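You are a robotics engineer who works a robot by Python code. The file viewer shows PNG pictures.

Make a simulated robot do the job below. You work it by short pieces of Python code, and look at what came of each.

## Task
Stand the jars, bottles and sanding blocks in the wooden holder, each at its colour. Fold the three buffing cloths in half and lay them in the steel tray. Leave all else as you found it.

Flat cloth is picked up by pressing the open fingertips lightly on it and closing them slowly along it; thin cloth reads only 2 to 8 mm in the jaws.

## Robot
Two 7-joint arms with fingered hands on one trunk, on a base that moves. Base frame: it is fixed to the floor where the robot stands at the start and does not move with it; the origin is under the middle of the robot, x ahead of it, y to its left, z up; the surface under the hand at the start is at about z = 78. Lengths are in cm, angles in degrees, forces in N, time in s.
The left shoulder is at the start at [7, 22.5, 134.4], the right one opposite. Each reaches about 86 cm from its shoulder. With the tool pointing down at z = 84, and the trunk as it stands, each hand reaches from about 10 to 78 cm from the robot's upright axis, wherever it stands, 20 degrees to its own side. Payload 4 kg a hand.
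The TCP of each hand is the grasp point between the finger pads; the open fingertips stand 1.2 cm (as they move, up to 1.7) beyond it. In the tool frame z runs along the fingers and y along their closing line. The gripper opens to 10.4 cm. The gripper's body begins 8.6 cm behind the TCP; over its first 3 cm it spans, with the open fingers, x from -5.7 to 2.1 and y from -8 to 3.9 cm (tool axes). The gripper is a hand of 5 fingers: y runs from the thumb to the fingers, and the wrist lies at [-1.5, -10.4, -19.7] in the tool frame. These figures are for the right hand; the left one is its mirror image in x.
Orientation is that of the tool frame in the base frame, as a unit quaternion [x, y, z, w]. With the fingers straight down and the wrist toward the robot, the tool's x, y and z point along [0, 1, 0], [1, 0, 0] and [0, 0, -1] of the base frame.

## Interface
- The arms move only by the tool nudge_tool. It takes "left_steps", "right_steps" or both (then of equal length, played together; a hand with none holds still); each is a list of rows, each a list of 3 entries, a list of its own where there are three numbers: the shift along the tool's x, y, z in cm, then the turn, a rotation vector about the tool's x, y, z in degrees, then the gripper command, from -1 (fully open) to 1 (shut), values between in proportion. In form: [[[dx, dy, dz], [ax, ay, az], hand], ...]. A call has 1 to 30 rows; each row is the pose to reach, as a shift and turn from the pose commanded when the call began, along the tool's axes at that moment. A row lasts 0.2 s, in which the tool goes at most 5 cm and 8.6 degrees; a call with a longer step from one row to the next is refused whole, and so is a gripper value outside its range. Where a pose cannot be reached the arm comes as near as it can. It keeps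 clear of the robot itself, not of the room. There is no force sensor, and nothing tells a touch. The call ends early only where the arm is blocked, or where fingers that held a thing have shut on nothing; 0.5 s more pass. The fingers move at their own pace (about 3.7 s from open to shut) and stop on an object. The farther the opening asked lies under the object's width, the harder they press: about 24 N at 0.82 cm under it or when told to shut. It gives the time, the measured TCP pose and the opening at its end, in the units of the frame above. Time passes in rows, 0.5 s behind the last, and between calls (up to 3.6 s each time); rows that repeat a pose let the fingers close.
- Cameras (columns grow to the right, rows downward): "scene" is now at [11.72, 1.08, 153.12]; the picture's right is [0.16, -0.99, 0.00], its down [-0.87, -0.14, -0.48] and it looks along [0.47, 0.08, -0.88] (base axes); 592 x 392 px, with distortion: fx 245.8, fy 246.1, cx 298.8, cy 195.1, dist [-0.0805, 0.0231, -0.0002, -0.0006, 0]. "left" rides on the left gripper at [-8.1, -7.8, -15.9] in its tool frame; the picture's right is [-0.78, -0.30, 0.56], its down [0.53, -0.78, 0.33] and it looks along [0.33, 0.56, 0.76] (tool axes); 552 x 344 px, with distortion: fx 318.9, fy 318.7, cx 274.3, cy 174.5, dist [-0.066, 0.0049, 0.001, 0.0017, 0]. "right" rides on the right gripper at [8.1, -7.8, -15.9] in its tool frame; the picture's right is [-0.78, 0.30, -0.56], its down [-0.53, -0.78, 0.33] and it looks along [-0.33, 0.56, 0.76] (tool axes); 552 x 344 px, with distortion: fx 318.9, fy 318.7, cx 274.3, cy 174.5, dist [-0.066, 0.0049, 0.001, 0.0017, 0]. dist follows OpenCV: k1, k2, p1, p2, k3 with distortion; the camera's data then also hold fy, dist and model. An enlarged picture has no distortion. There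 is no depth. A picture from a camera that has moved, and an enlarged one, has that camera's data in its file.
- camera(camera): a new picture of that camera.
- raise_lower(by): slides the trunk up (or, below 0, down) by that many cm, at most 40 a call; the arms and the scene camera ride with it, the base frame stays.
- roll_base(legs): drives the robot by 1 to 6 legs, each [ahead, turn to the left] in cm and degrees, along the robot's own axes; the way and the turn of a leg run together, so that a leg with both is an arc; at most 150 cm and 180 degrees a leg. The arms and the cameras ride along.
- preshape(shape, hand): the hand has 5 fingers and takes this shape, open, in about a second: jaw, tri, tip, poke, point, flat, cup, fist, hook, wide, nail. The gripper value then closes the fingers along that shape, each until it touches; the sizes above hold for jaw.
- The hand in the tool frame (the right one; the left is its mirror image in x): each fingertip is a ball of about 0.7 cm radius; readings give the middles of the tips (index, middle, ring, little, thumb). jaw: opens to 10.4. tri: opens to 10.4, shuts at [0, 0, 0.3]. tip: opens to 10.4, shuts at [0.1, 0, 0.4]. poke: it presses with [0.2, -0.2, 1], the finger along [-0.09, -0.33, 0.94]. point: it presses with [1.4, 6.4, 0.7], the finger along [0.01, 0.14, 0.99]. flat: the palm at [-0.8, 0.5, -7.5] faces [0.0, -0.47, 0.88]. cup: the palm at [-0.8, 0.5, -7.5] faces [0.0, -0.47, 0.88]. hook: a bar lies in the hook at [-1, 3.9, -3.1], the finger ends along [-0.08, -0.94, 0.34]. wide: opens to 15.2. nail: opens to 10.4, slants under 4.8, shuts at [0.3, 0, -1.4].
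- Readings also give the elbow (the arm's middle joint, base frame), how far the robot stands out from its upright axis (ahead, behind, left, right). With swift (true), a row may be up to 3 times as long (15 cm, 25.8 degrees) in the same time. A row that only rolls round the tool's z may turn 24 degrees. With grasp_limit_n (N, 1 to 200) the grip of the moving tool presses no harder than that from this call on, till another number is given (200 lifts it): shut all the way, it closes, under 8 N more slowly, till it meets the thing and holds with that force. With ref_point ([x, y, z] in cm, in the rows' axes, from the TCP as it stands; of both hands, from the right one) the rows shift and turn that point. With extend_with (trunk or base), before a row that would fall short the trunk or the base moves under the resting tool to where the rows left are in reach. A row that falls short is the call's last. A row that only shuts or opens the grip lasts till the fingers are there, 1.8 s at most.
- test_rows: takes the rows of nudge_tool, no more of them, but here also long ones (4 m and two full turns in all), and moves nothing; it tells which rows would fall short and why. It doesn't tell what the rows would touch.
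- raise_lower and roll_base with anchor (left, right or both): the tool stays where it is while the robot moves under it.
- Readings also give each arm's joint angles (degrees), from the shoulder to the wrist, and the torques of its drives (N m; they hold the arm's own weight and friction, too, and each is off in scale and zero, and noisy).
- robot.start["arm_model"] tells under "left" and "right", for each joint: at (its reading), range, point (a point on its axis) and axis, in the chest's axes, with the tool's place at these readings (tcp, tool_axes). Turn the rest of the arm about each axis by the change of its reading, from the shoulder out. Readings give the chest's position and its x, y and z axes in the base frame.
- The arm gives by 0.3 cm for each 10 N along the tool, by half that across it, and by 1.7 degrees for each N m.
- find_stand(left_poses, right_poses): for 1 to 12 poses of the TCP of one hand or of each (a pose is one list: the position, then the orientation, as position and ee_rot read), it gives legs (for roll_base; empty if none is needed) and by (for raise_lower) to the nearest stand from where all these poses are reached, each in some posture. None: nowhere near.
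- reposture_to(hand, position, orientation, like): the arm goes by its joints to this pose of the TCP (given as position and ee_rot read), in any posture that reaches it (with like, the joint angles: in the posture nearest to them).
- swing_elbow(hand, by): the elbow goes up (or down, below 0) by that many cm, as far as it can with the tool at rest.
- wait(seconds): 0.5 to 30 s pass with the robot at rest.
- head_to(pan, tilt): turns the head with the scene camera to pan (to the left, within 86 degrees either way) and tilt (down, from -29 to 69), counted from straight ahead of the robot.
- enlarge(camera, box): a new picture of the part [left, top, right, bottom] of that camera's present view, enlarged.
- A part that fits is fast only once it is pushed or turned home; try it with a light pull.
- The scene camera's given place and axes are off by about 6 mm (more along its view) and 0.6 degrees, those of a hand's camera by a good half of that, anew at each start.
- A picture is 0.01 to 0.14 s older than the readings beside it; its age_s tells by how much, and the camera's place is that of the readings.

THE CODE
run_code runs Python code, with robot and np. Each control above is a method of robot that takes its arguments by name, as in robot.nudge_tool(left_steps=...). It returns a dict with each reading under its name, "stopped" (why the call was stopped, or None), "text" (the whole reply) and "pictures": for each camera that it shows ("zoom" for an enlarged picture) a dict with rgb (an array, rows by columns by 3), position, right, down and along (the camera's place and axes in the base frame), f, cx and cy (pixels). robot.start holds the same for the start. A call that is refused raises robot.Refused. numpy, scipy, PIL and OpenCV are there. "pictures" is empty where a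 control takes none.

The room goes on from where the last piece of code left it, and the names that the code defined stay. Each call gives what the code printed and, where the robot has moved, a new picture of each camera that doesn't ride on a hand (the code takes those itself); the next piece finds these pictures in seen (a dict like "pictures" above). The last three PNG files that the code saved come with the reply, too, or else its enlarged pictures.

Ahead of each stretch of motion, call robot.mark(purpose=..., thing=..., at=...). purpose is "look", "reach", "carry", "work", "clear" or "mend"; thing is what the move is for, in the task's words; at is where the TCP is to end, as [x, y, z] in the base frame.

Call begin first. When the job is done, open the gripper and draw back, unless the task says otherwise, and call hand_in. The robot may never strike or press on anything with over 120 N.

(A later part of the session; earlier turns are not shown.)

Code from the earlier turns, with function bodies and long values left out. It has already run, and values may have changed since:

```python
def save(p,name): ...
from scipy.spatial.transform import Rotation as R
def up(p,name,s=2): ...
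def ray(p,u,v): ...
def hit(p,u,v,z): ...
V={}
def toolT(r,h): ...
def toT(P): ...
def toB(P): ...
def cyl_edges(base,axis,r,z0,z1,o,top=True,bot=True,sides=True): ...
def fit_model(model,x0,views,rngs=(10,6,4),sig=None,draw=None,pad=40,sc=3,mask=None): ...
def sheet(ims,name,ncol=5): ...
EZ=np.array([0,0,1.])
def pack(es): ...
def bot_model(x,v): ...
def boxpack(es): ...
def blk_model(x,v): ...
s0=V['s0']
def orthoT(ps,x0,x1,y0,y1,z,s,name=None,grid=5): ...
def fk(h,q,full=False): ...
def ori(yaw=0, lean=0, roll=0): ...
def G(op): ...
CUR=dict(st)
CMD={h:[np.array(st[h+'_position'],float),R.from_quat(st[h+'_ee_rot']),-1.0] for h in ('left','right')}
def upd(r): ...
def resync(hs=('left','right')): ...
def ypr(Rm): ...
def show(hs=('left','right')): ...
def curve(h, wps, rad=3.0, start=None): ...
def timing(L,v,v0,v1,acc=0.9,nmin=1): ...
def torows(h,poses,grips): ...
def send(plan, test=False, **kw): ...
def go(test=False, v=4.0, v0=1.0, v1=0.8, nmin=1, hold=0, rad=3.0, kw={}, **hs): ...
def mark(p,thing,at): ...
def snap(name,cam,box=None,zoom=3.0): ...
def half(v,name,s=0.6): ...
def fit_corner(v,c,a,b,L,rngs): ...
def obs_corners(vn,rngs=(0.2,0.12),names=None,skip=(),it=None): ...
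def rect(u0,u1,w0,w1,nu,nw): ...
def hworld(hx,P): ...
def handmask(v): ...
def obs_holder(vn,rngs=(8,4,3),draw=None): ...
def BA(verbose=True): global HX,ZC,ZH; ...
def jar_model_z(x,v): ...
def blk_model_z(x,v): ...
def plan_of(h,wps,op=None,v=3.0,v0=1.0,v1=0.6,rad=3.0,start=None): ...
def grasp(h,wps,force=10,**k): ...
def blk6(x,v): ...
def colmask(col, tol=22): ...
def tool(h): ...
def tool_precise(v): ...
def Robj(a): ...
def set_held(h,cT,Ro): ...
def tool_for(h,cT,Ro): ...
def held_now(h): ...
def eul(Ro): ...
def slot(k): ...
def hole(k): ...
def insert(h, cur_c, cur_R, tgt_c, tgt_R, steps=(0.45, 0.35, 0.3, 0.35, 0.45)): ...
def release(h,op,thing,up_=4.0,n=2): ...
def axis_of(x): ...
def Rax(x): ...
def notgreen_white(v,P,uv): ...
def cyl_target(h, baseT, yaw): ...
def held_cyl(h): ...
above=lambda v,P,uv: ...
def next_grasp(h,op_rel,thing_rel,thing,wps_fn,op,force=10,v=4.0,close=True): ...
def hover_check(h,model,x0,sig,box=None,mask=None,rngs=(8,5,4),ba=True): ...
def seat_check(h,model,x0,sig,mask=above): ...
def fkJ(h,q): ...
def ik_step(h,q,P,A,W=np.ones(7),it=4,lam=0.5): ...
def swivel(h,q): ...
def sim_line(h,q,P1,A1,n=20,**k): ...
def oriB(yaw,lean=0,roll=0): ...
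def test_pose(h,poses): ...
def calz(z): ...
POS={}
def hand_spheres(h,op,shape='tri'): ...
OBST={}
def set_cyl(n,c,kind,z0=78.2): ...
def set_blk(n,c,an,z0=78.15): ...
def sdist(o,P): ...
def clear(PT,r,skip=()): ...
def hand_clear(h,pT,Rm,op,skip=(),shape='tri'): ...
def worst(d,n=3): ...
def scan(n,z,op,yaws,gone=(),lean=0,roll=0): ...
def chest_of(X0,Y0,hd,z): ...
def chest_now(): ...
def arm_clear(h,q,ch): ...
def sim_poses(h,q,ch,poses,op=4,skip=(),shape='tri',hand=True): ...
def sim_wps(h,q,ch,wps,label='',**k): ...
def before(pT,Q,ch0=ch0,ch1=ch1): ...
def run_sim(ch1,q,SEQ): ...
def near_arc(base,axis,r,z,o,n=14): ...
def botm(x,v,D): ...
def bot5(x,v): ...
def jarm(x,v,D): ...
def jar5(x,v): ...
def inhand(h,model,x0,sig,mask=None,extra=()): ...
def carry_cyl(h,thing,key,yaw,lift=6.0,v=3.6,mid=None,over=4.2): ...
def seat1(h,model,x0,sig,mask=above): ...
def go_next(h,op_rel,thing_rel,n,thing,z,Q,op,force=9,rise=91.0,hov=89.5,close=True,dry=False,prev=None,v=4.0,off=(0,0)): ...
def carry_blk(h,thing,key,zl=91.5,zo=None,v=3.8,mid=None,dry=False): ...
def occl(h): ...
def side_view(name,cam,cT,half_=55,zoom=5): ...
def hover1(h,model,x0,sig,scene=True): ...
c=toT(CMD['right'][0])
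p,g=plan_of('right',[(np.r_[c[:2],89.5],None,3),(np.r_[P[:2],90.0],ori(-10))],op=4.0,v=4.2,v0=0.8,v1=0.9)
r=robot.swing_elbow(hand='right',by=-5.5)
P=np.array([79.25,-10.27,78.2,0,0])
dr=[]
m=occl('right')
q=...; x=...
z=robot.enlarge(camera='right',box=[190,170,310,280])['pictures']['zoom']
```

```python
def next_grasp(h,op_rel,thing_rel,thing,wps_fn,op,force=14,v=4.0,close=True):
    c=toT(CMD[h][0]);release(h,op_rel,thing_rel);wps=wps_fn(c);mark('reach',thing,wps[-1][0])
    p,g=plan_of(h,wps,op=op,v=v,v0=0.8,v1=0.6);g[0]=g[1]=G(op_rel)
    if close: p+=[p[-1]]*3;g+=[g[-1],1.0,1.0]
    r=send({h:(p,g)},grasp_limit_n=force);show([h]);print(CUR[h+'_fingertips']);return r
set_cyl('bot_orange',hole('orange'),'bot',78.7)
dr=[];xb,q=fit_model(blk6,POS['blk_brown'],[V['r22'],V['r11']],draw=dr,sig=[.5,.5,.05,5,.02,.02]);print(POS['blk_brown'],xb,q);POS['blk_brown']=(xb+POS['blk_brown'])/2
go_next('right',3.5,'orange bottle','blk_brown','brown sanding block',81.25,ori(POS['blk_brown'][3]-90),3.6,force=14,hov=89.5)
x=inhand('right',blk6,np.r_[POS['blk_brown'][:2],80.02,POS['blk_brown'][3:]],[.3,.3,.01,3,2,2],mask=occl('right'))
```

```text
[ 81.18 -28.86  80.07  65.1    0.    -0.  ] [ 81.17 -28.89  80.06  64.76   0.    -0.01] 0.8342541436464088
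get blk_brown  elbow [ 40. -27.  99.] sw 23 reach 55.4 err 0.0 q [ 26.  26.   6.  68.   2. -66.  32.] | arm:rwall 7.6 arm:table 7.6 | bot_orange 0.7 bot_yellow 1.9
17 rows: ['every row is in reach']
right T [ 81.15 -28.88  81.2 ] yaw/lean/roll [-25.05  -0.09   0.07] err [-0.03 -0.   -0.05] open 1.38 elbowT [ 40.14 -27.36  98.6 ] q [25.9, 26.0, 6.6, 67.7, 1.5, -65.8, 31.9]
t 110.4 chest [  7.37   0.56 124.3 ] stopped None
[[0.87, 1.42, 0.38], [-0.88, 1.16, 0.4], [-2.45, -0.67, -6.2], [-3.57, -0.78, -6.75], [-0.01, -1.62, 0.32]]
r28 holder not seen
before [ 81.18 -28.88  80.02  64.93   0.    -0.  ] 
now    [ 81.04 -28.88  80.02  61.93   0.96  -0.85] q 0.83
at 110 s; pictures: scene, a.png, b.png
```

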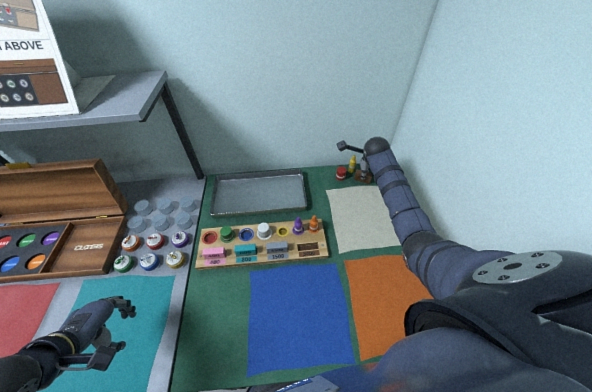

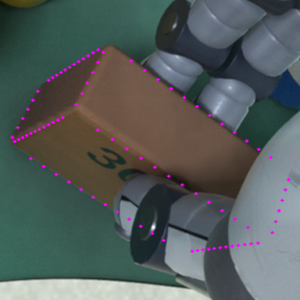

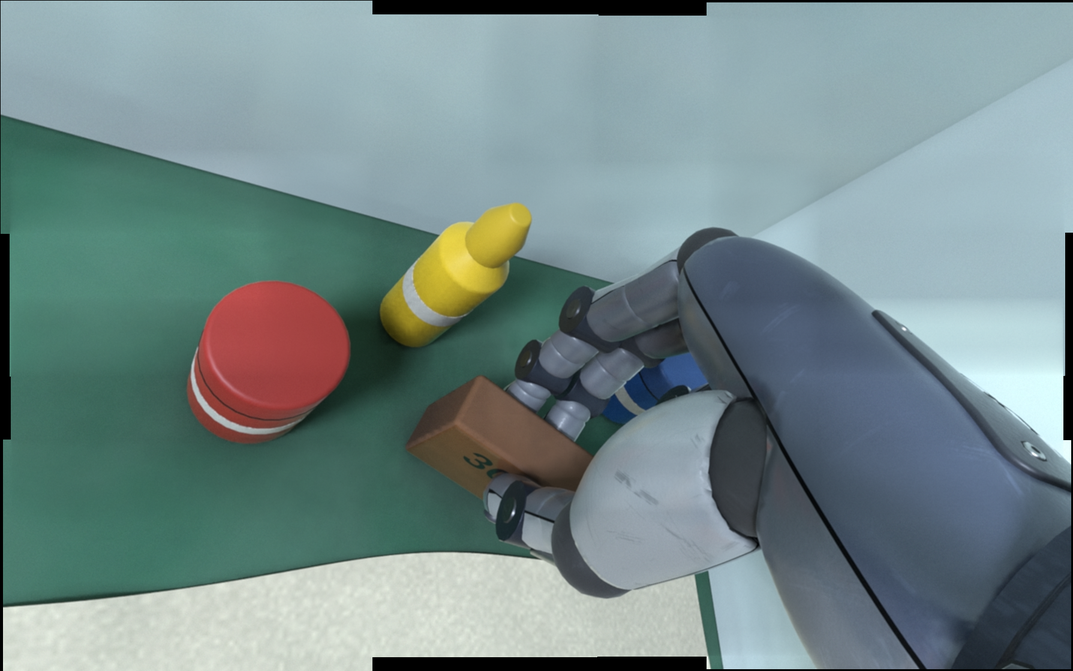

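```python
set_held('right',x[:3],Robj([x[3],0,0]))
carry_blk('right','brown sanding block','brown',zl=88.5,zo=88.0,v=4.0,mid=[([54.3,-15,89],ori(0),6)],dry=True)
```

```text
in hand [-0.05 -0.1   1.18]
[54.87 -4.89 83.82] [ 3.07 -0.09  0.07]
carry          elbow [ 22. -26.  92.] sw 15 reach 55.4 err 0.0 q [ -6.  13. -14. 125.  -9. -85.  34.] | arm:rwall 5.0 arm:table 7.3 | bot_purple 1.3 bot_orange 1.6
block clearance bot_yellow 2.1 jar_red 3.4 blk_grey 3.7
19 rows: ['every row is in reach']
at 110 s; pictures: scene
```

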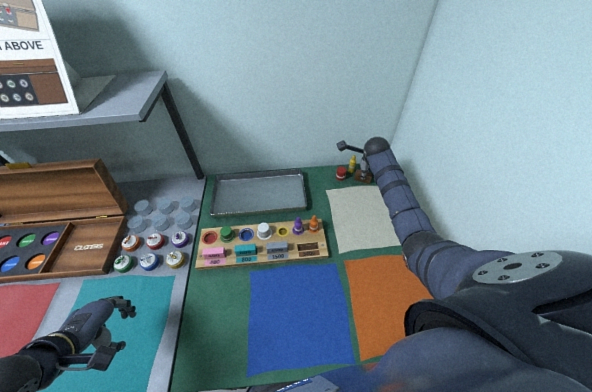

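```python
carry_blk('right','brown sanding block','brown',zl=88.5,zo=88.5,v=4.0,mid=[([54.3,-15,89.5],ori(0),6)])
c,Ro=held_now('right');x1,x2=hover1('right',blk6,np.r_[c,eul(Ro)],[.3,.3,.01,3,2,2]);print(slot('brown'),CUR['right_fingertips'])
```

```text
[54.87 -4.89 83.82] [ 3.07 -0.09  0.07]
carry          elbow [ 23. -26.  92.] sw 15 reach 55.4 err 0.0 q [ -6.  14. -15. 125.  -9. -85.  34.] | arm:rwall 5.0 arm:table 7.3 | bot_purple 1.3 bot_orange 1.6
block clearance bot_yellow 2.1 jar_red 3.4 blk_grey 3.6
19 rows: ['every row is in reach']
right T [54.83 -4.89 83.75] yaw/lean/roll [ 3.05 -0.    0.  ] err [-0.04 -0.   -0.07] open 1.38 elbowT [ 22.7 -26.   92.1] q [-5.8, 14.2, -15.1, 125.2, -8.9, -85.1, 34.9]
t 114.9 chest [  7.37   0.56 124.27] stopped None
r29 holder pts 132 rms 0.51 shift px 1.1
s29 holder pts 155 rms 0.21 shift px 0.4
holder T [57.76  8.56 79.94] yaw 10.40 scale 0.9998 +- [0.04 0.03 0.08 0.06] ZC 78.20
expected [54.74 -4.94 82.57 90.03  0.07 -0.09] 
hand     [54.74 -4.95 82.57 89.88 -0.86  0.19] q 0.93
both     [54.74 -4.95 82.56 89.91 -1.66  0.23] q 0.88
[54.77 -4.94 79.94] [[0.91, 1.34, 0.45], [-0.88, 1.16, 0.4], [-2.44, -0.43, -6.64], [-3.71, -0.48, -7.11], [-0.01, -1.62, 0.32]]
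at 115 s; pictures: scene, a.png, b.png
```

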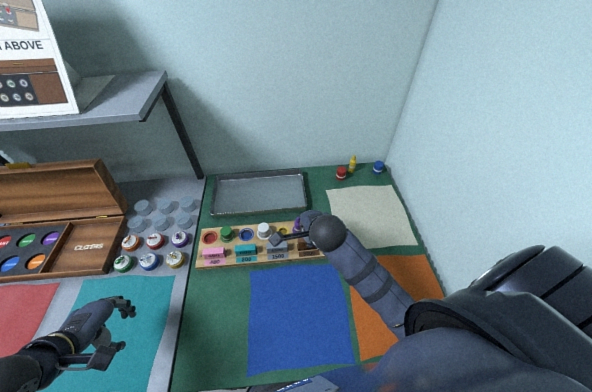

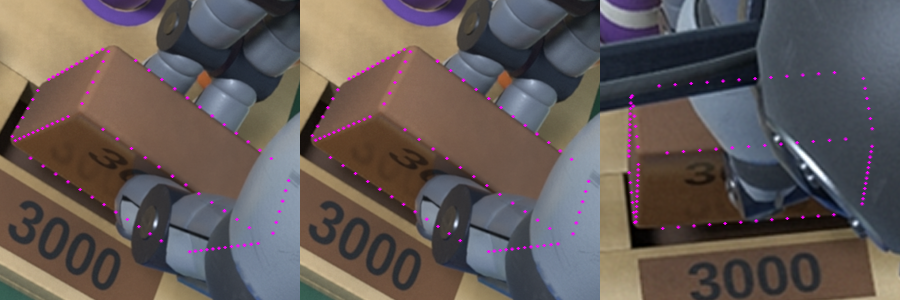

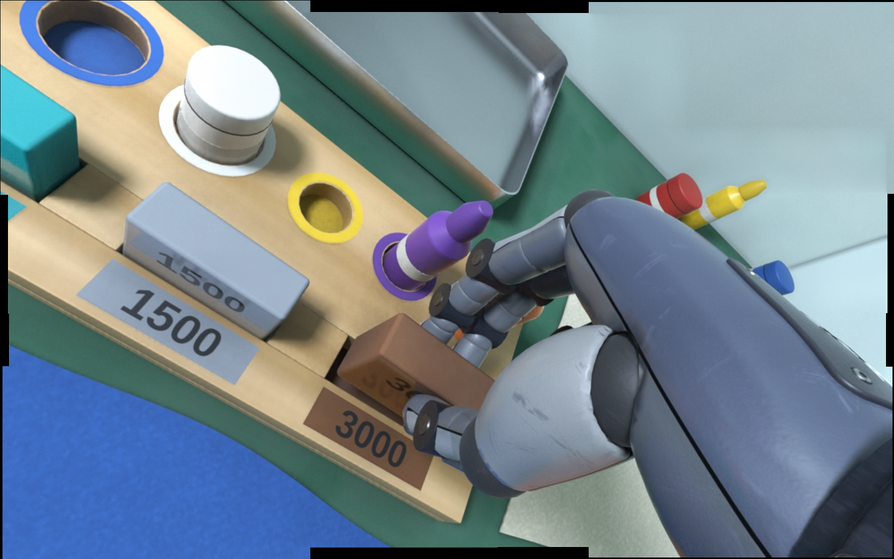

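```python
r=insert('right',x1[:3],Robj([x1[3],0,0]),slot('brown')+[0,0,0.77],Robj([90.05,0,0]))
m=occl('right');seat1('right',blk6,np.r_[slot('brown')+[0,0,0.76],90,0,0],[.3,.3,.3,3,2,2],mask=lambda v,P,uv:m(v,P,uv)&above(v,P,uv));print(CUR['right_fingertips'])
set_blk('blk_brown',slot('brown'),90,78.7)
v=V['l1'];rd=v['read'];p,Rm=np.array(rd['left_position']),R.from_quat(rd['left_ee_rot'])
for nm,uv,x_ in (('pip',(826,457),-1.96),('dip',(899,528),-1.78)):
    o,d=ray(v,*uv);o=Rm.inv().apply(o-p);d=Rm.inv().apply(d);print(nm,o+d*(x_-o[0])/d[0])
dr=[];x,q=fit_model(bot5,POS['bot_yellow'],[V['r28'],V['r22'],V['r11']],draw=dr,sig=[.5,.5,.05,.02,.02]);print(POS['bot_yellow'],x,q);POS['bot_yellow']=x
x,q=fit_model(jar5,POS['jar_red'],[V['r28'],V['r22'],V['r11']],draw=dr,sig=[.5,.5,.05,.02,.02]);print(POS['jar_red'],x,q);POS['jar_red']=x
sheet(dr,'b.png',6)
# back wall: room corner from the right camera's views
def vline(v,a,b):
    A=toT(hit(v,*a,78));B=toT(hit(v,*b,78));return A[:2],(B-A)[:2]/np.linalg.norm((B-A)[:2])
Ls=[vline(s0,(1172,120),(1218,5)),vline(V['r0'],(985,158),(1105,28)),vline(V['r28'],(770/.6,227/.6),(1060/.6,66/.6)),vline(V['r21'],(900/.6,266/.6),(1065/.6,202/.6)),vline(V['s10'],(1205,275),(1285,8))]
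A=np.array([[-d[1],d[0]] for _,d in Ls]);b=np.array([a@np.array([-d[1],d[0]]) for a,d in Ls]);c=np.linalg.lstsq(A,b,rcond=None)[0];print('corner',c,A@c-b,[np.degrees(np.arctan2(d[1],d[0])).round() for _,d in Ls])
```

```text
right T [54.92 -4.82 81.93] yaw/lean/roll [ 3.05 -0.07  0.09] err [ 0.01  0.05 -0.03] open 1.38 elbowT [ 22.07 -26.09  92.1 ] q [-6.9, 14.1, -15.4, 122.5, -9.6, -81.5, 35.7]
t 116.3 chest [  7.38   0.57 124.27] stopped None
seat expected [54.77 -4.94 80.7  90.    0.    0.  ] 
measured [54.79 -4.91 80.7  89.66 -0.24  1.21] q 0.88
[[0.91, 1.34, 0.45], [-0.88, 1.16, 0.4], [-2.44, -0.43, -6.64], [-3.71, -0.48, -7.11], [-0.01, -1.62, 0.32]]
pip [-1.96  3.89 -3.87]
dip [-1.78  3.43 -1.4 ]
[ 86.54 -25.9   78.17   0.     0.  ] [ 86.56 -25.96  78.12   0.01   0.01] 0.9736842105263158
[ 83.22 -20.93  78.15  -0.     0.  ] [ 83.21 -20.92  78.15  -0.     0.  ] 0.9146757679180887
corner [ 93.17 -43.2 ] [-0.12 -0.29  0.14 -0.29  0.55] [np.float64(-26.0), np.float64(-21.0), np.float64(-58.0), np.float64(-53.0), np.float64(-29.0)]
at 116 s; pictures: scene, a.png, b.png
```

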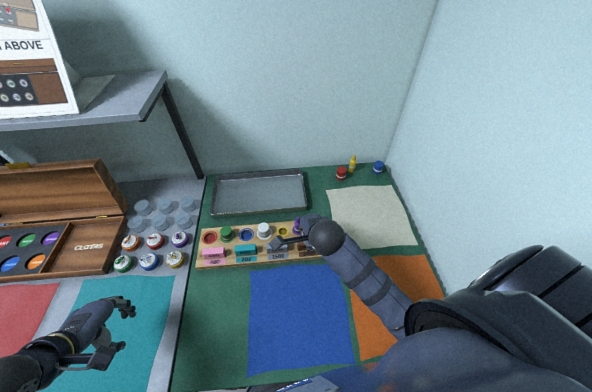

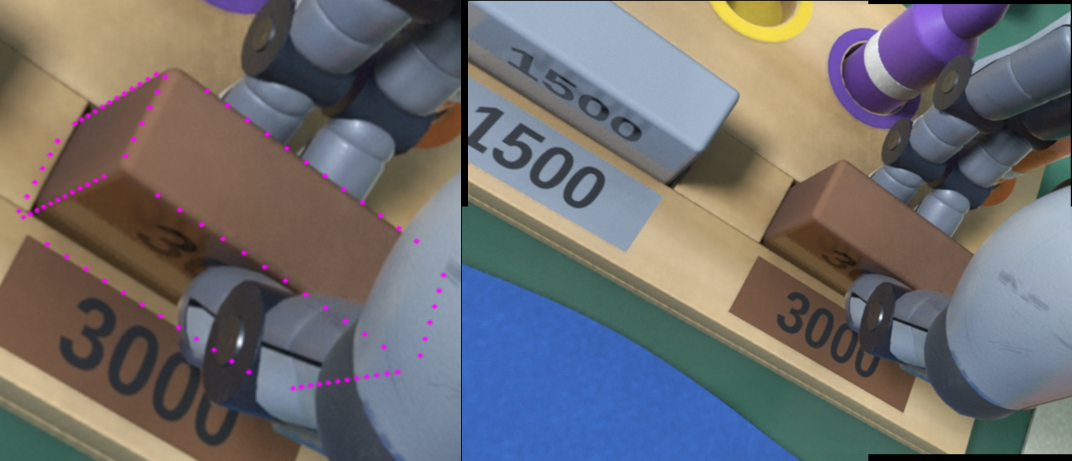

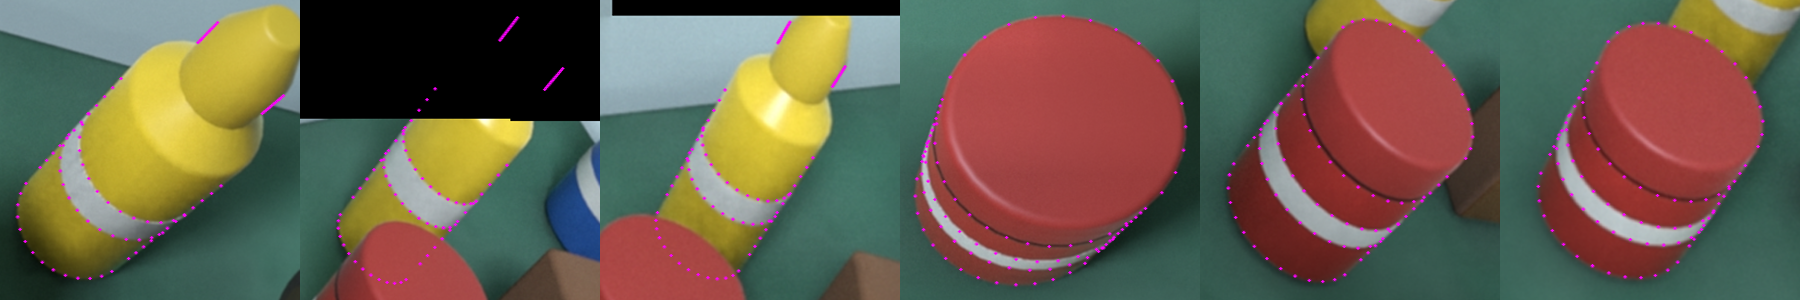

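```python
def clear(PT,r,skip=()):
    out={n:min((sdist(o,PT)-r).min() for o in os_) for n,os_ in OBST.items() if n not in skip}
    out['rwall']=(PT[:,1]+42.8-r).min();out['bwall']=(92.6-PT[:,0]-r).min()
    d=np.c_[69-PT[:,0],29.5-PT[:,1],np.abs(PT[:,2]-115.5)-3];out['shelf']=(np.linalg.norm(np.maximum(d,0),axis=1)-r).min()
    return out
go_next('right',3.0,'brown sanding block','bot_yellow','yellow bottle',82.35,ori(0),3.9,force=15,rise=91.5,hov=90.5)
x=inhand('right',bot5,np.r_[POS['bot_yellow'][:2],78.17,0,0],[.3,.3,.005,3,3],mask=occl('right'))
```

```text
get bot_yellow elbow [ 45. -27. 103.] sw 21 reach 59.7 err 0.0 q [ 38.  28.   3.  50.  20. -55.  -1.] | arm:table 7.4 arm:rwall 8.2 | bot_purple 0.5 blk_brown 0.8
20 rows: ['every row is in reach']
right T [ 86.52 -25.95  82.29] yaw/lean/roll [-0.12 -0.    0.  ] err [-0.05  0.01 -0.06] open 1.76 elbowT [ 45.05 -26.63 102.7 ] q [38.1, 28.1, 2.8, 50.1, 20.0, -55.3, -0.1]
t 124.1 chest [  7.39   0.56 124.28] stopped None
[[0.92, 1.6, 0.47], [-0.98, 1.6, 0.26], [-2.49, -0.73, -6.23], [-3.63, -0.76, -6.84], [0.11, -1.56, 0.31]]
r30 holder not seen
before [ 86.56 -25.96  78.17   0.     0.  ] 
now    [ 86.66 -26.07  78.17   1.65   0.94] q 0.96
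at 124 s; pictures: scene, a.png, b.png
```

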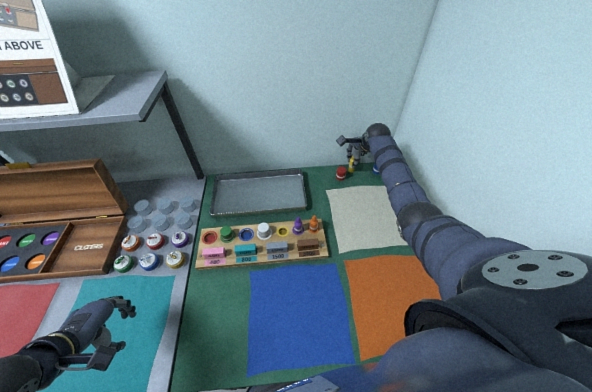

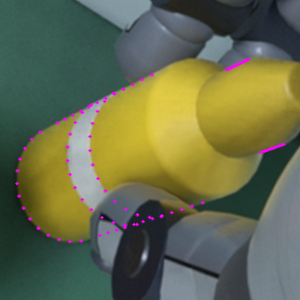

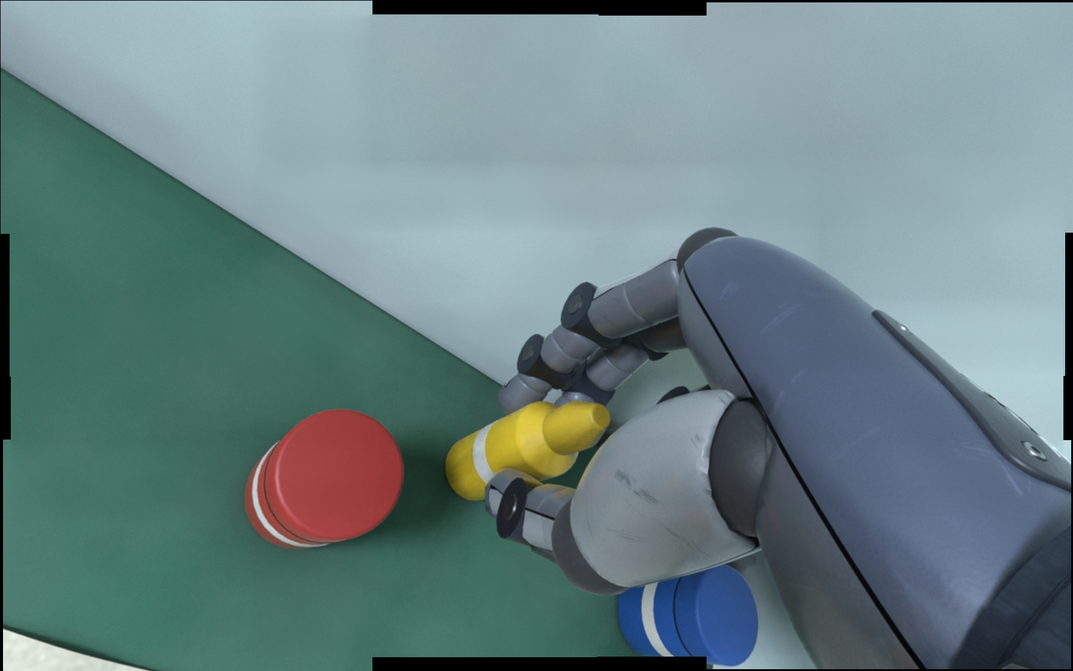

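```python
set_held('right',x[:3],Rax(x));c=toT(CMD['right'][0])
mark('carry','yellow bottle',hole('yellow')+[0,0,3.0])
go(right=[(c+[-0.2,0,2.0],None)],v=1.0,v0=0.4,v1=0.6);show(['right']);print(CUR['right_fingertips'])
x=inhand('right',bot5,held_cyl('right'),[.3,.3,.3,3,3],mask=occl('right'))
```

```text
in hand [-0.12  0.14  4.12]
right T [ 86.35 -26.05  84.31] yaw/lean/roll [-0.12 -0.    0.  ] err [-0.02 -0.09 -0.04] open 1.73 elbowT [ 44.86 -27.1  102.7 ] q [37.7, 28.9, 3.1, 54.1, 20.1, -59.0, 0.8]
t 125.3 chest [  7.38   0.56 124.28] stopped None
[[0.92, 1.6, 0.47], [-0.98, 1.6, 0.26], [-2.41, -0.41, -6.6], [-3.7, -0.51, -7.09], [-0.02, -1.53, 0.35]]
r31 holder not seen
before [ 86.49 -26.17  80.19   1.65   0.94] 
now    [ 86.46 -26.18  80.23   1.62   1.  ] q 0.97
at 125 s; pictures: scene, a.png, b.png
```

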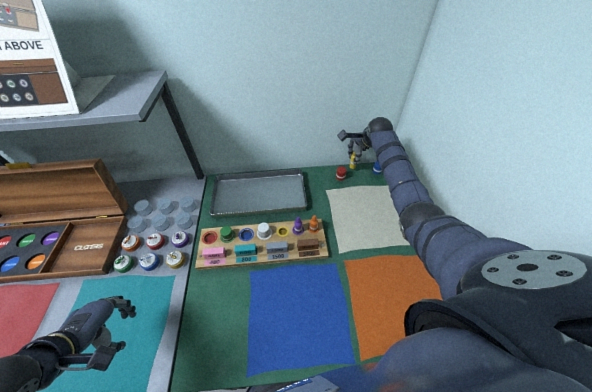

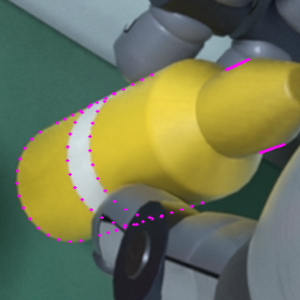

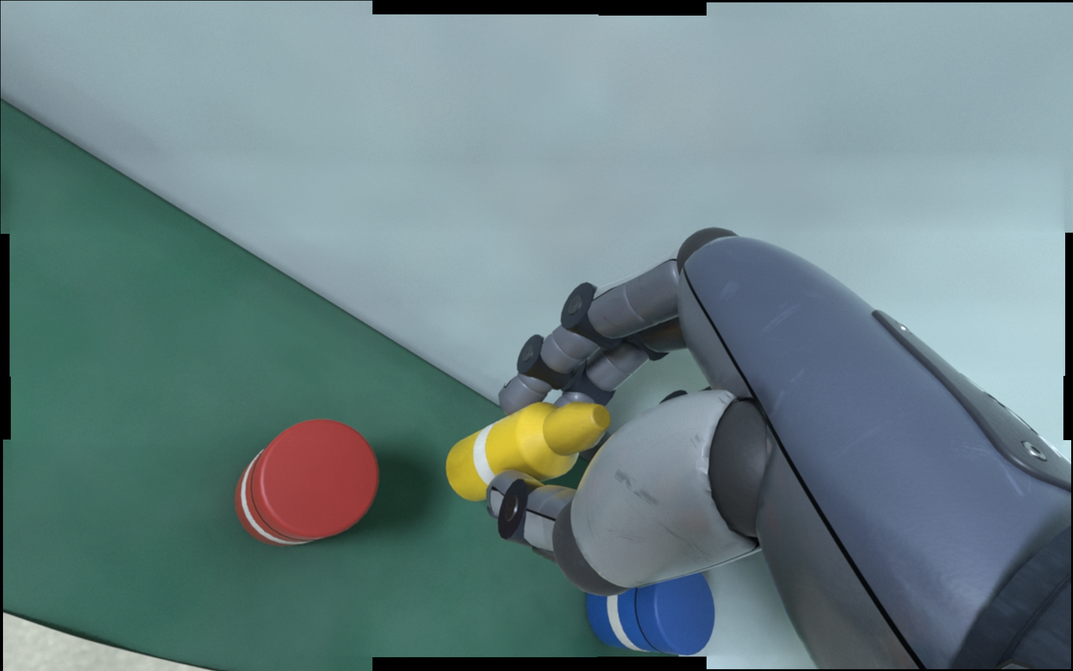

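```python
carry_cyl('right','yellow bottle','yellow',35,lift=5.5,over=5.0,mid=[([68,1.5,91],ori(28),6)],v=3.8)
x1,x2=hover1('right',bot5,held_cyl('right'),[.3,.3,.01,3,3]);print(hole('yellow'))
```

```text
carry          elbow [ 30. -24.  93.] sw 21 reach 58.8 err 0.0 q [  8.  16. -16. 112.  16. -76.   7.] | arm:table 8.4 arm:rwall 8.7 | bwall 1.9 jar_white 2.0
STOPPED clock: 128.3
left_position: [27.03, 43.17, 87.97]
left_ee_rot: [0.611, 0.792, 0.001, 0.001]
left_opening: 4.48
left_shape: tri
left_fingertips: [[-0.9, 2.97, 0.33], [0.8, 2.97, 0.35], [2.49, -0.66, -5.57], [3.66, -0.83, -6.24], [-0.04, -3.15, 0.25]]
left_joint angles: [-17.7, 44.1, -2.4, 135.8, 31.0, -69.5, 18.1]
left_joint torques: [3.83, 7.86, 5.09, 6.01, -0.24, 0.76, -0.18]
left_elbow: [-13.9, 42.2, 101.1]
right_position: [68.31, 11.41, 90.76]
right_ee_rot: [0.452, 0.892, 0.002, -0.001]
right_opening: 0.0
right_shape: tri
right_fingertips: [[0.9, 0.51, 0.38], [-0.87, 0.34, 0.43], [-2.47, -0.75, -5.5], [-3.61, -0.74, -6.15], [-0.01, -0.61, 0.31]]
right_joint angles: [22.9, 17.2, -11.1, 103.1, 17.5, -84.7, 8.8]
right_joint torques: [13.54, 2.89, 2.72, 4.5, 0.0, 0.81, -0.1]
right_elbow: [41.3, -15.3, 95.9]
right joints allow a turn about the tool's z of: [100.0, -190.0]
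trunk travel left (down, up): [-73.8, 20.2]
robot x, y, heading: [7.18, 1.87, 29.8]
stands out: [63.0, 27.0, 53.0, 38.0]
chest position: [7.17, 1.85, 124.28]
chest axes: [[0.8686, 0.4956, -0.0001], [-0.4956, 0.8686, 0.0003], [0.0002, -0.0002, 1.0]]
head pan, tilt: [-26.1, 50.0]
stopped in row 13 (right hand): the held thing left the tool; the commanded pose is now the measured one
right T [69.25 -1.05 90.76] yaw/lean/roll [25.91  0.15  0.21] err [0. 0. 0.] open 0.0 elbowT [ 37.88 -22.47  95.9 ] q [22.9, 17.2, -11.1, 103.1, 17.5, -84.7, 8.8]
t 128.3 chest [  7.39   0.53 124.28] stopped stopped in row 13 (right hand): the held thing left the tool; the commanded pose is now the measured one
r32 holder pts 68 rms 0.31 shift px 2.5
s32 holder pts 145 rms 0.20 shift px 0.4
holder T [57.77  8.56 79.93] yaw 10.40 scale 0.9999 +- [0.04 0.03 0.07 0.05] ZC 78.19
expected [69.43 -1.08 86.64  1.02  1.31] 
hand     [69.33 -1.29 86.64  4.88  3.41] q 0.79
both     [69.16 -1.38 86.64 11.26  3.41] q 0.70
[60.78  2.16 79.93]
at 128 s; pictures: scene, a.png, b.png
```

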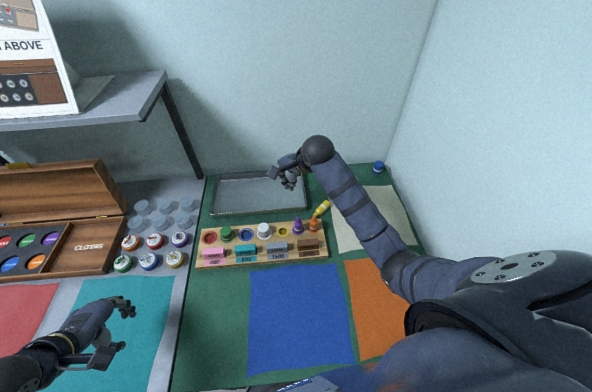

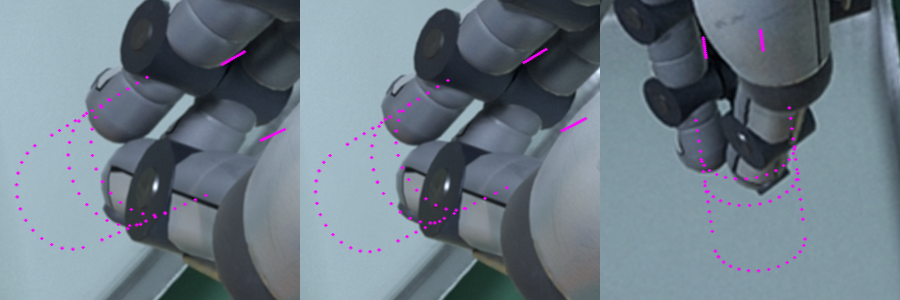

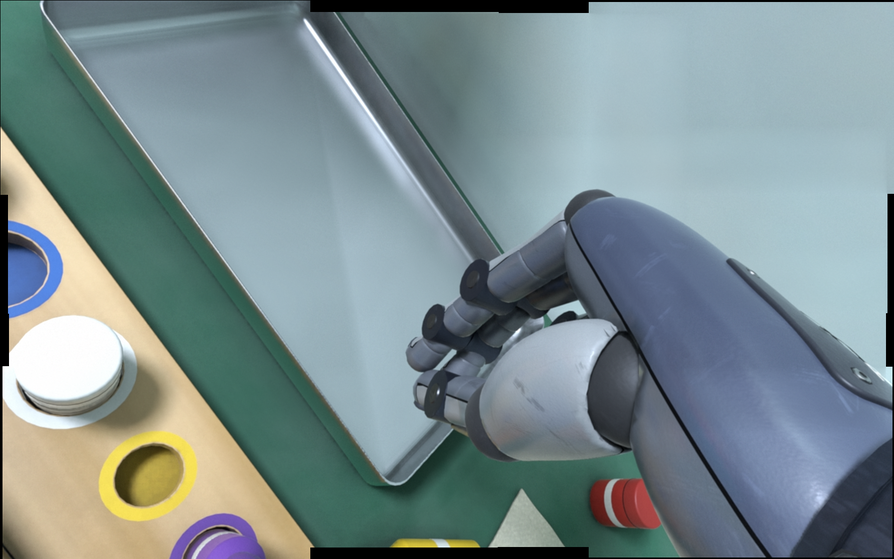

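```python
snap('s33','scene',[190,150,400,290],5.5);obs_holder('s33');save(V['s33'],'a.png')
z=robot.enlarge(camera='scene',box=[275,180,365,240])['pictures']['zoom'];up(z,'b.png')
snap('r33','right');half(V['r33'],'c.png',0.7)
```

```text
s33 holder pts 277 rms 0.20 shift px 0.6
at 128 s; pictures: a.png, b.png, c.png
```

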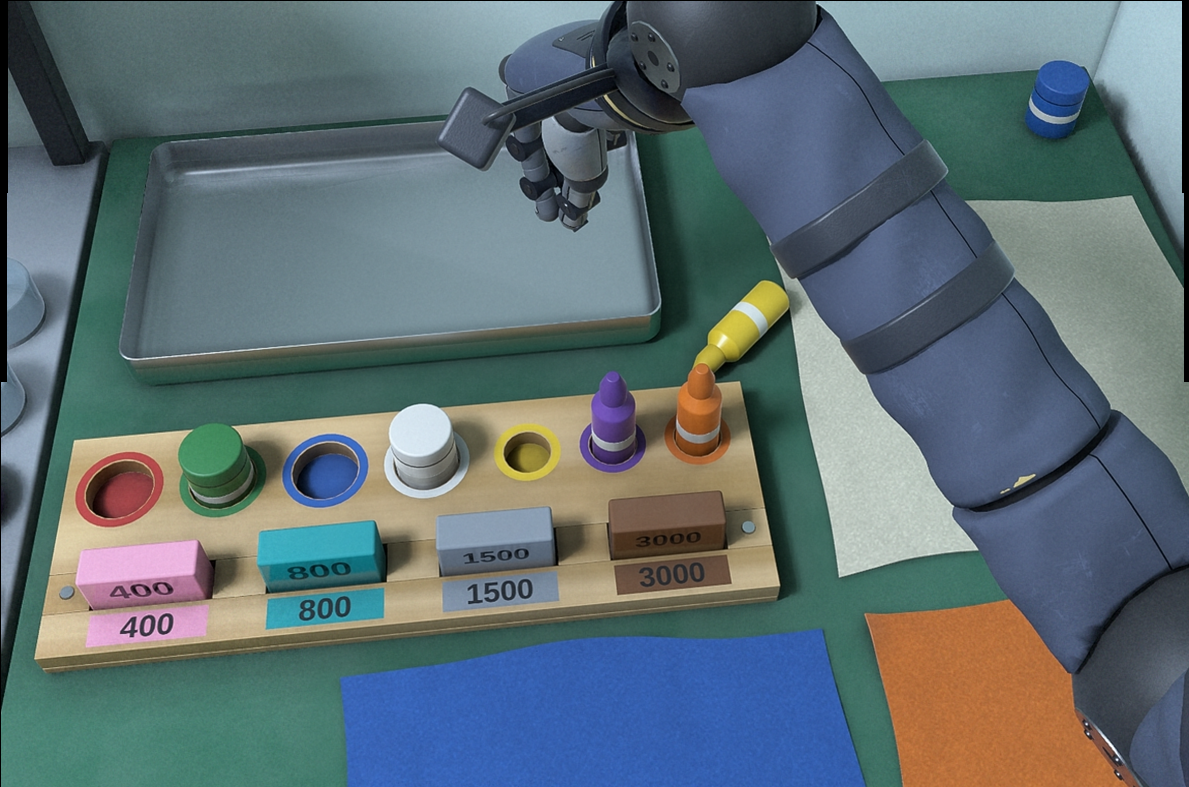

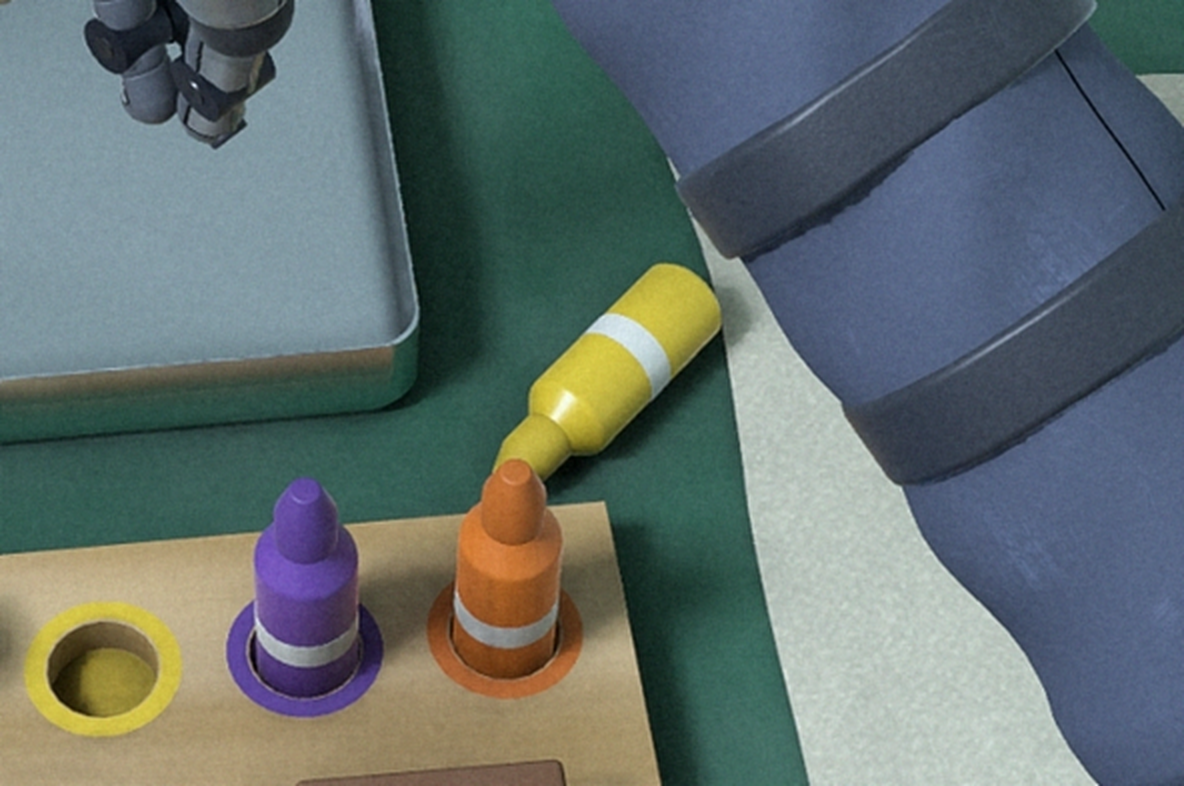

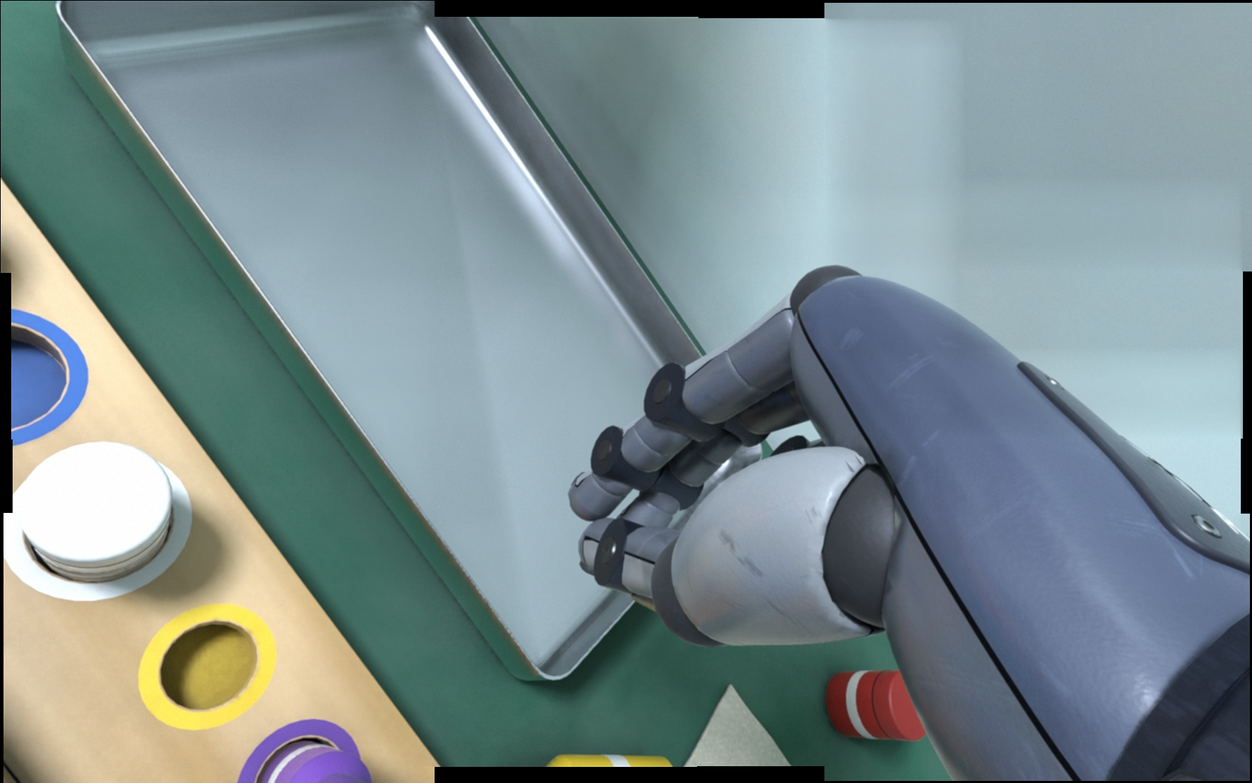

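```python
def lying(x,v):
    a=toB([np.cos(np.radians(x[3])),np.sin(np.radians(x[3])),np.tan(np.radians(x[4]))]);a/=np.linalg.norm(a);b=toB(x[:3]);o=v['position']
    return pack(cyl_edges(b,a,1.2,0.1,4.9,o,top=False,bot=False)+near_arc(b,a,1.22,2.3,o)+near_arc(b,a,1.22,3.16,o)+near_arc(b,a,1.17,0.05,o)+cyl_edges(b,a,.72,6.1,6.9,o,top=False,bot=False))
v=V['s33'];A=toT(hit(v,775,293,79.3));B=toT(hit(v,722,345,79.3));an=np.degrees(np.arctan2(*(B-A)[1::-1]));print(A,B,an)
dr=[];xl,q=fit_model(lying,np.r_[A,an,0],[v,V['r33']],rngs=(10,6,4,3),draw=dr,sig=[.5,.5,.02,5,1]);print(xl,q);sheet(dr,'a.png',2)
orthoT([V['r33']],64,76,-10,2,81.1,60,'b.png',grid=1);orthoT([V['s33']],64,76,-10,2,81.1,60,'c.png',grid=1);
```

```text
[ 70.95 -13.76  79.3 ] [67.37 -9.91 79.3 ] 132.86471899265769
[ 70.84 -13.7   79.3  133.23  -0.2 ] 1.0
at 128 s; pictures: a.png, b.png, c.png
```

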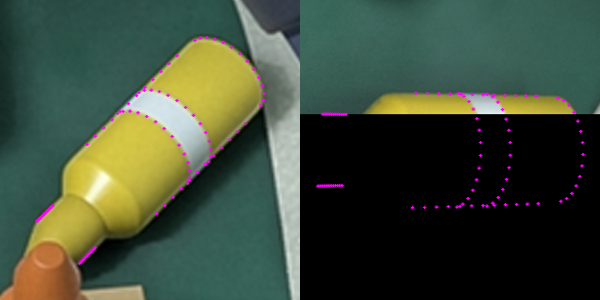

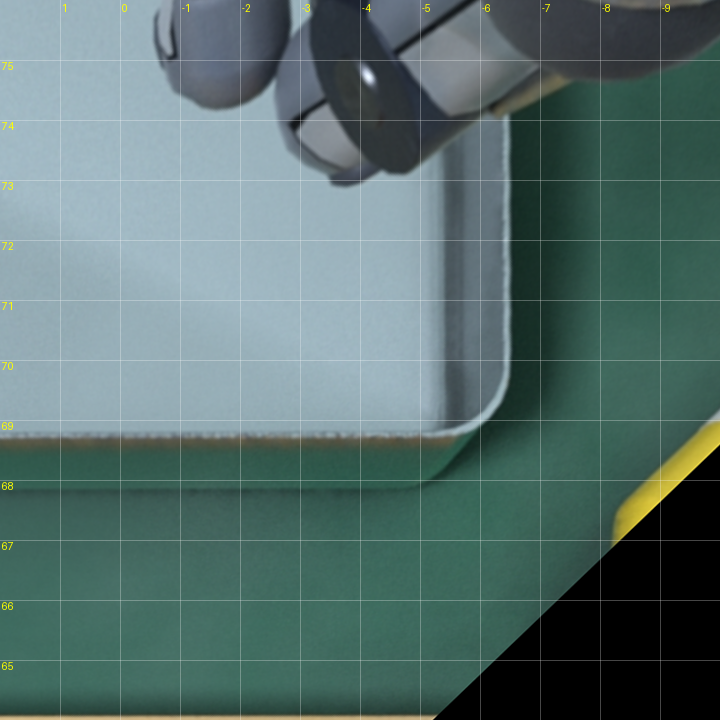

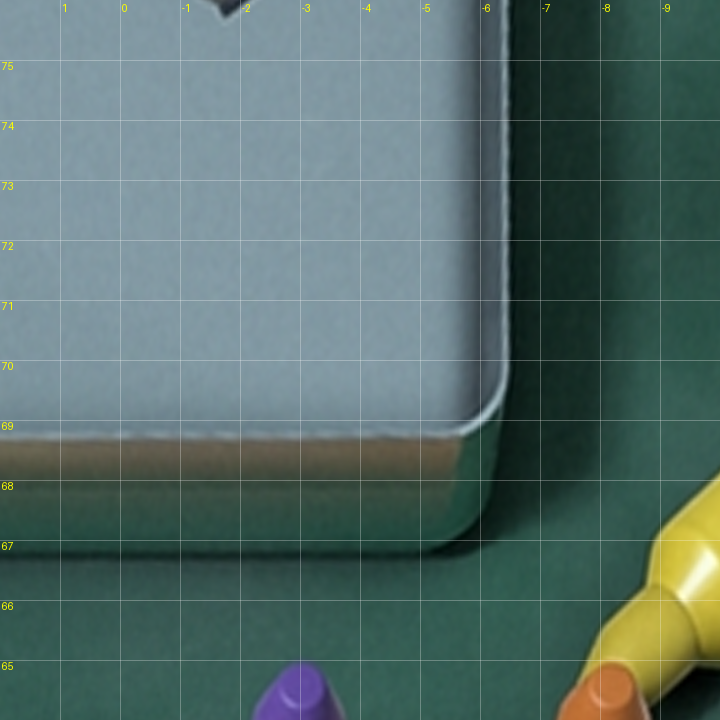

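```python
OBST['tray']=[('box',68.8,9.6,0,.1,14.8,81.1),('box',86.5,9.6,0,.15,16,81.1),('box',78,-6.4,0,8,.1,81.1),('box',77.6,25.5,0,9,.15,81.1),('cyl',70,-5.2,1.3,81.1)]
OBST.pop('bot_yellow',None)
def lowest(h,pT,Rm,op):
    S=hand_spheres(h,op);z=(Rm.apply(S[:,:3]))[:,2]+pT[2]-S[:,3];i=z.argmin();return z.min()-78.1,S[i].round(1)
aT=np.array([np.cos(np.radians(xl[3])),np.sin(np.radians(xl[3])),0]);yw=xl[3]-90
for s_ in (3.0,3.5):
  for rho in (22,28,34):
    Q=ori(yw,0,-rho);tipc=np.r_[xl[:2],79.2]+aT*s_;P=tipc-toT(Q.apply([0,0,0.35]))
    Q2=ori(5,0,90-rho);P2=np.array([69.5,-11.3,78.15+s_])-toT(Q2.apply([0,0,0.35]))
    print(s_,rho,'pick',worst(hand_clear('right',P,Q,3.6)),'low %.2f'%lowest('right',P,Q,3.6)[0],'| stand',worst(hand_clear('right',P2,Q2,3.6)),lowest('right',P2,Q2,3.6))
```

```text
3.0 22 pick tray 0.3 bot_orange 2.4 holder 2.5 low 0.02 | stand holder 2.4 tray 3.6 bot_orange 5.5 (np.float64(0.09759110756985478), array([-4.2,  0.3, -4.7,  1. ]))
3.0 28 pick tray 0.1 bot_orange 1.4 holder 2.3 low -0.07 | stand holder 2.4 tray 3.5 bot_orange 5.5 (np.float64(0.7624515020612677), array([-4.2,  0.3, -4.7,  1. ]))
3.0 34 pick tray -0.1 bot_orange 0.3 holder 2.0 low -0.14 | stand holder 2.4 tray 3.4 bot_orange 5.5 (np.float64(1.4419663577961046), array([-4.2,  0.3, -4.7,  1. ]))
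3.5 22 pick tray -0.0 bot_orange 1.9 holder 2.0 low 0.02 | stand holder 2.6 tray 3.7 bot_orange 5.5 (np.float64(0.5975911075698548), array([-4.2,  0.3, -4.7,  1. ]))
3.5 28 pick tray -0.2 bot_orange 0.9 holder 1.8 low -0.07 | stand holder 2.6 tray 3.6 bot_orange 5.5 (np.float64(1.2624515020612677), array([-4.2,  0.3, -4.7,  1. ]))
3.5 34 pick tray -0.3 bot_orange 0.0 holder 1.6 low -0.14 | stand holder 2.6 tray 3.5 bot_orange 5.5 (np.float64(1.9419663577961046), array([-4.2,  0.3, -4.7,  1. ]))
at 128 s; pictures: none, as the robot has not moved
```

```python
def hand_spheres(h,op,shape='tri'):
    yt=op/2+0.7;S=[]
    def cap(a,b,r1,r2,n=3):
        for t in np.linspace(0,1,n): S.append(np.r_[np.array(a)*(1-t)+np.array(b)*t,r1*(1-t)+r2*t])
    fing=[(1.3,0.9),(-0.7,-0.9)] if shape=='tri' else [(1.3,0.6),(-0.7,-1.1),(-2.7,-2.8),(-4.6,-4.3)]
    for xm,xt in fing:
        dz=-1.6 if xm<-4 else 0
        m=(xm,3.0,-7.9);pp=((xm+xt)/2,2.1+0.62*yt,-3.75+dz*.6);d=(xt,0.95+0.85*yt,-1.4+dz);t=(xt,yt,0.4+dz);cap(m,pp,1.15,.95);cap(pp,d,.95,.9);cap(d,t,.85,.65)
    if shape=='tri':
        cap((-2.7,2.7,-7.7),(-2.6,0.8,-4.1),1.1,.95);cap((-4.7,2.0,-8.1),(-4.2,0.3,-4.7),1.1,.95);cap((-2.6,0.8,-4.1),(-2.5,-0.9,-5),.9,.8);cap((-4.2,0.3,-4.7),(-3.7,-1,-5.5),.9,.8)
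    cap((0,-yt,.35),(0,-1.9-0.68*yt,-1.6),.7,1.0);cap((0,-1.9-0.68*yt,-1.6),(0,-3.6-0.25*yt,-4.6),1.0,1.3);cap((0,-3.6-0.25*yt,-4.6),(0,-3.2,-9),1.4,2.0)
    for x_ in (0.8,-1.7,-4.2): cap((x_,1.8,-8.4),(x_*0.7-0.5,-4,-11.8),1.6,1.8,4)
    cap((-1.5,-6,-13.9),(-1.5,-10.4,-19.7),4.0,5.0);cap((8.6,-8.6,-17.0),(8.6,-8.6,-17.1),2.9,2.9,1);cap((7,-9,-18),(1,-9,-18),1,1)
    S=np.array(S)
    if h=='left': S[:,0]*=-1
    return S
def pick_pose(s_,rho,ln):
    Q=R.from_rotvec(-np.radians(ln)*toB(aT))*ori(yw,0,-rho);tipc=np.r_[xl[:2],79.3]+aT*s_;return tipc-toT(Q.apply([0,0,0.35])),Q
for s_ in (3.2,3.5):
  for rho in (25,28):
    for ln in (0,6,10):
        P,Q=pick_pose(s_,rho,ln);print(s_,rho,ln,ypr(Q),worst(hand_clear('right',P,Q,3.6)),'low',lowest('right',P,Q,3.6))
P,Q=pick_pose(3.3,27,7);zt=toT(Q.apply(EZ));H=P-zt*7.0
q=sim_wps('right',np.array(CUR['right_joint angles']),chest_now(),[(H+[1.5,-2.5,5],Q),(H,Q),(P,Q)],'pick',op=3.6);print(P,H,zt)
```

```text
3.2 25 0 [ 43.23   0.   -25.  ] tray 0.2 bot_orange 1.7 holder 2.2 low (np.float64(0.12432817508152993), array([0.9, 2.5, 0.4, 0.6]))
3.2 25 6 [ 40.44   6.62 -24.85] tray 0.5 bot_orange 1.6 holder 2.2 low (np.float64(0.2386788418308612), array([ 0. , -2.5,  0.4,  0.7]))
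3.2 25 10 [ 38.6   11.01 -24.59] tray 0.8 bot_orange 1.5 holder 2.1 low (np.float64(0.06587955583266591), array([ 0. , -2.5,  0.4,  0.7]))
3.2 28 0 [ 43.23   0.   -28.  ] tray 0.1 bot_orange 1.3 holder 2.1 low (np.float64(0.08332821384975375), array([0.9, 2.5, 0.4, 0.6]))
3.2 28 6 [ 40.05   6.79 -27.83] tray 0.4 bot_orange 1.1 holder 2.1 low (np.float64(0.2386788418308612), array([ 0. , -2.5,  0.4,  0.7]))
3.2 28 10 [ 37.95  11.29 -27.54] tray 0.6 bot_orange 1.0 holder 2.0 low (np.float64(0.06587955583268013), array([ 0. , -2.5,  0.4,  0.7]))
3.5 25 0 [ 43.23   0.   -25.  ] tray 0.0 bot_orange 1.4 holder 1.9 low (np.float64(0.12432817508152993), array([0.9, 2.5, 0.4, 0.6]))
3.5 25 6 [ 40.44   6.62 -24.85] tray 0.4 bot_orange 1.4 holder 1.9 low (np.float64(0.2386788418308612), array([ 0. , -2.5,  0.4,  0.7]))
3.5 25 10 [ 38.6   11.01 -24.59] tray 0.7 bot_orange 1.3 holder 1.9 low (np.float64(0.06587955583266591), array([ 0. , -2.5,  0.4,  0.7]))
3.5 28 0 [ 43.23   0.   -28.  ] tray -0.1 bot_orange 1.0 holder 1.8 low (np.float64(0.08332821384975375), array([0.9, 2.5, 0.4, 0.6]))
3.5 28 6 [ 40.05   6.79 -27.83] tray 0.3 bot_orange 0.8 holder 1.8 low (np.float64(0.2386788418308612), array([ 0. , -2.5,  0.4,  0.7]))
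3.5 28 10 [ 37.95  11.29 -27.54] tray 0.5 bot_orange 0.7 holder 1.8 low (np.float64(0.06587955583268013), array([ 0. , -2.5,  0.4,  0.7]))
pick           elbow [ 29. -33.  95.] sw 39 reach 43.1 err 0.0 q [  1.  29. -14. 103.   6. -49.  -5.] | arm:rwall 2.3 arm:bot_orange 8.1 | tray 0.5 bot_orange 1.1
[ 68.44 -11.2   79.61] [65.71 -9.41 85.8 ] [ 0.39 -0.26 -0.88]
at 128 s; pictures: none, as the robot has not moved
```

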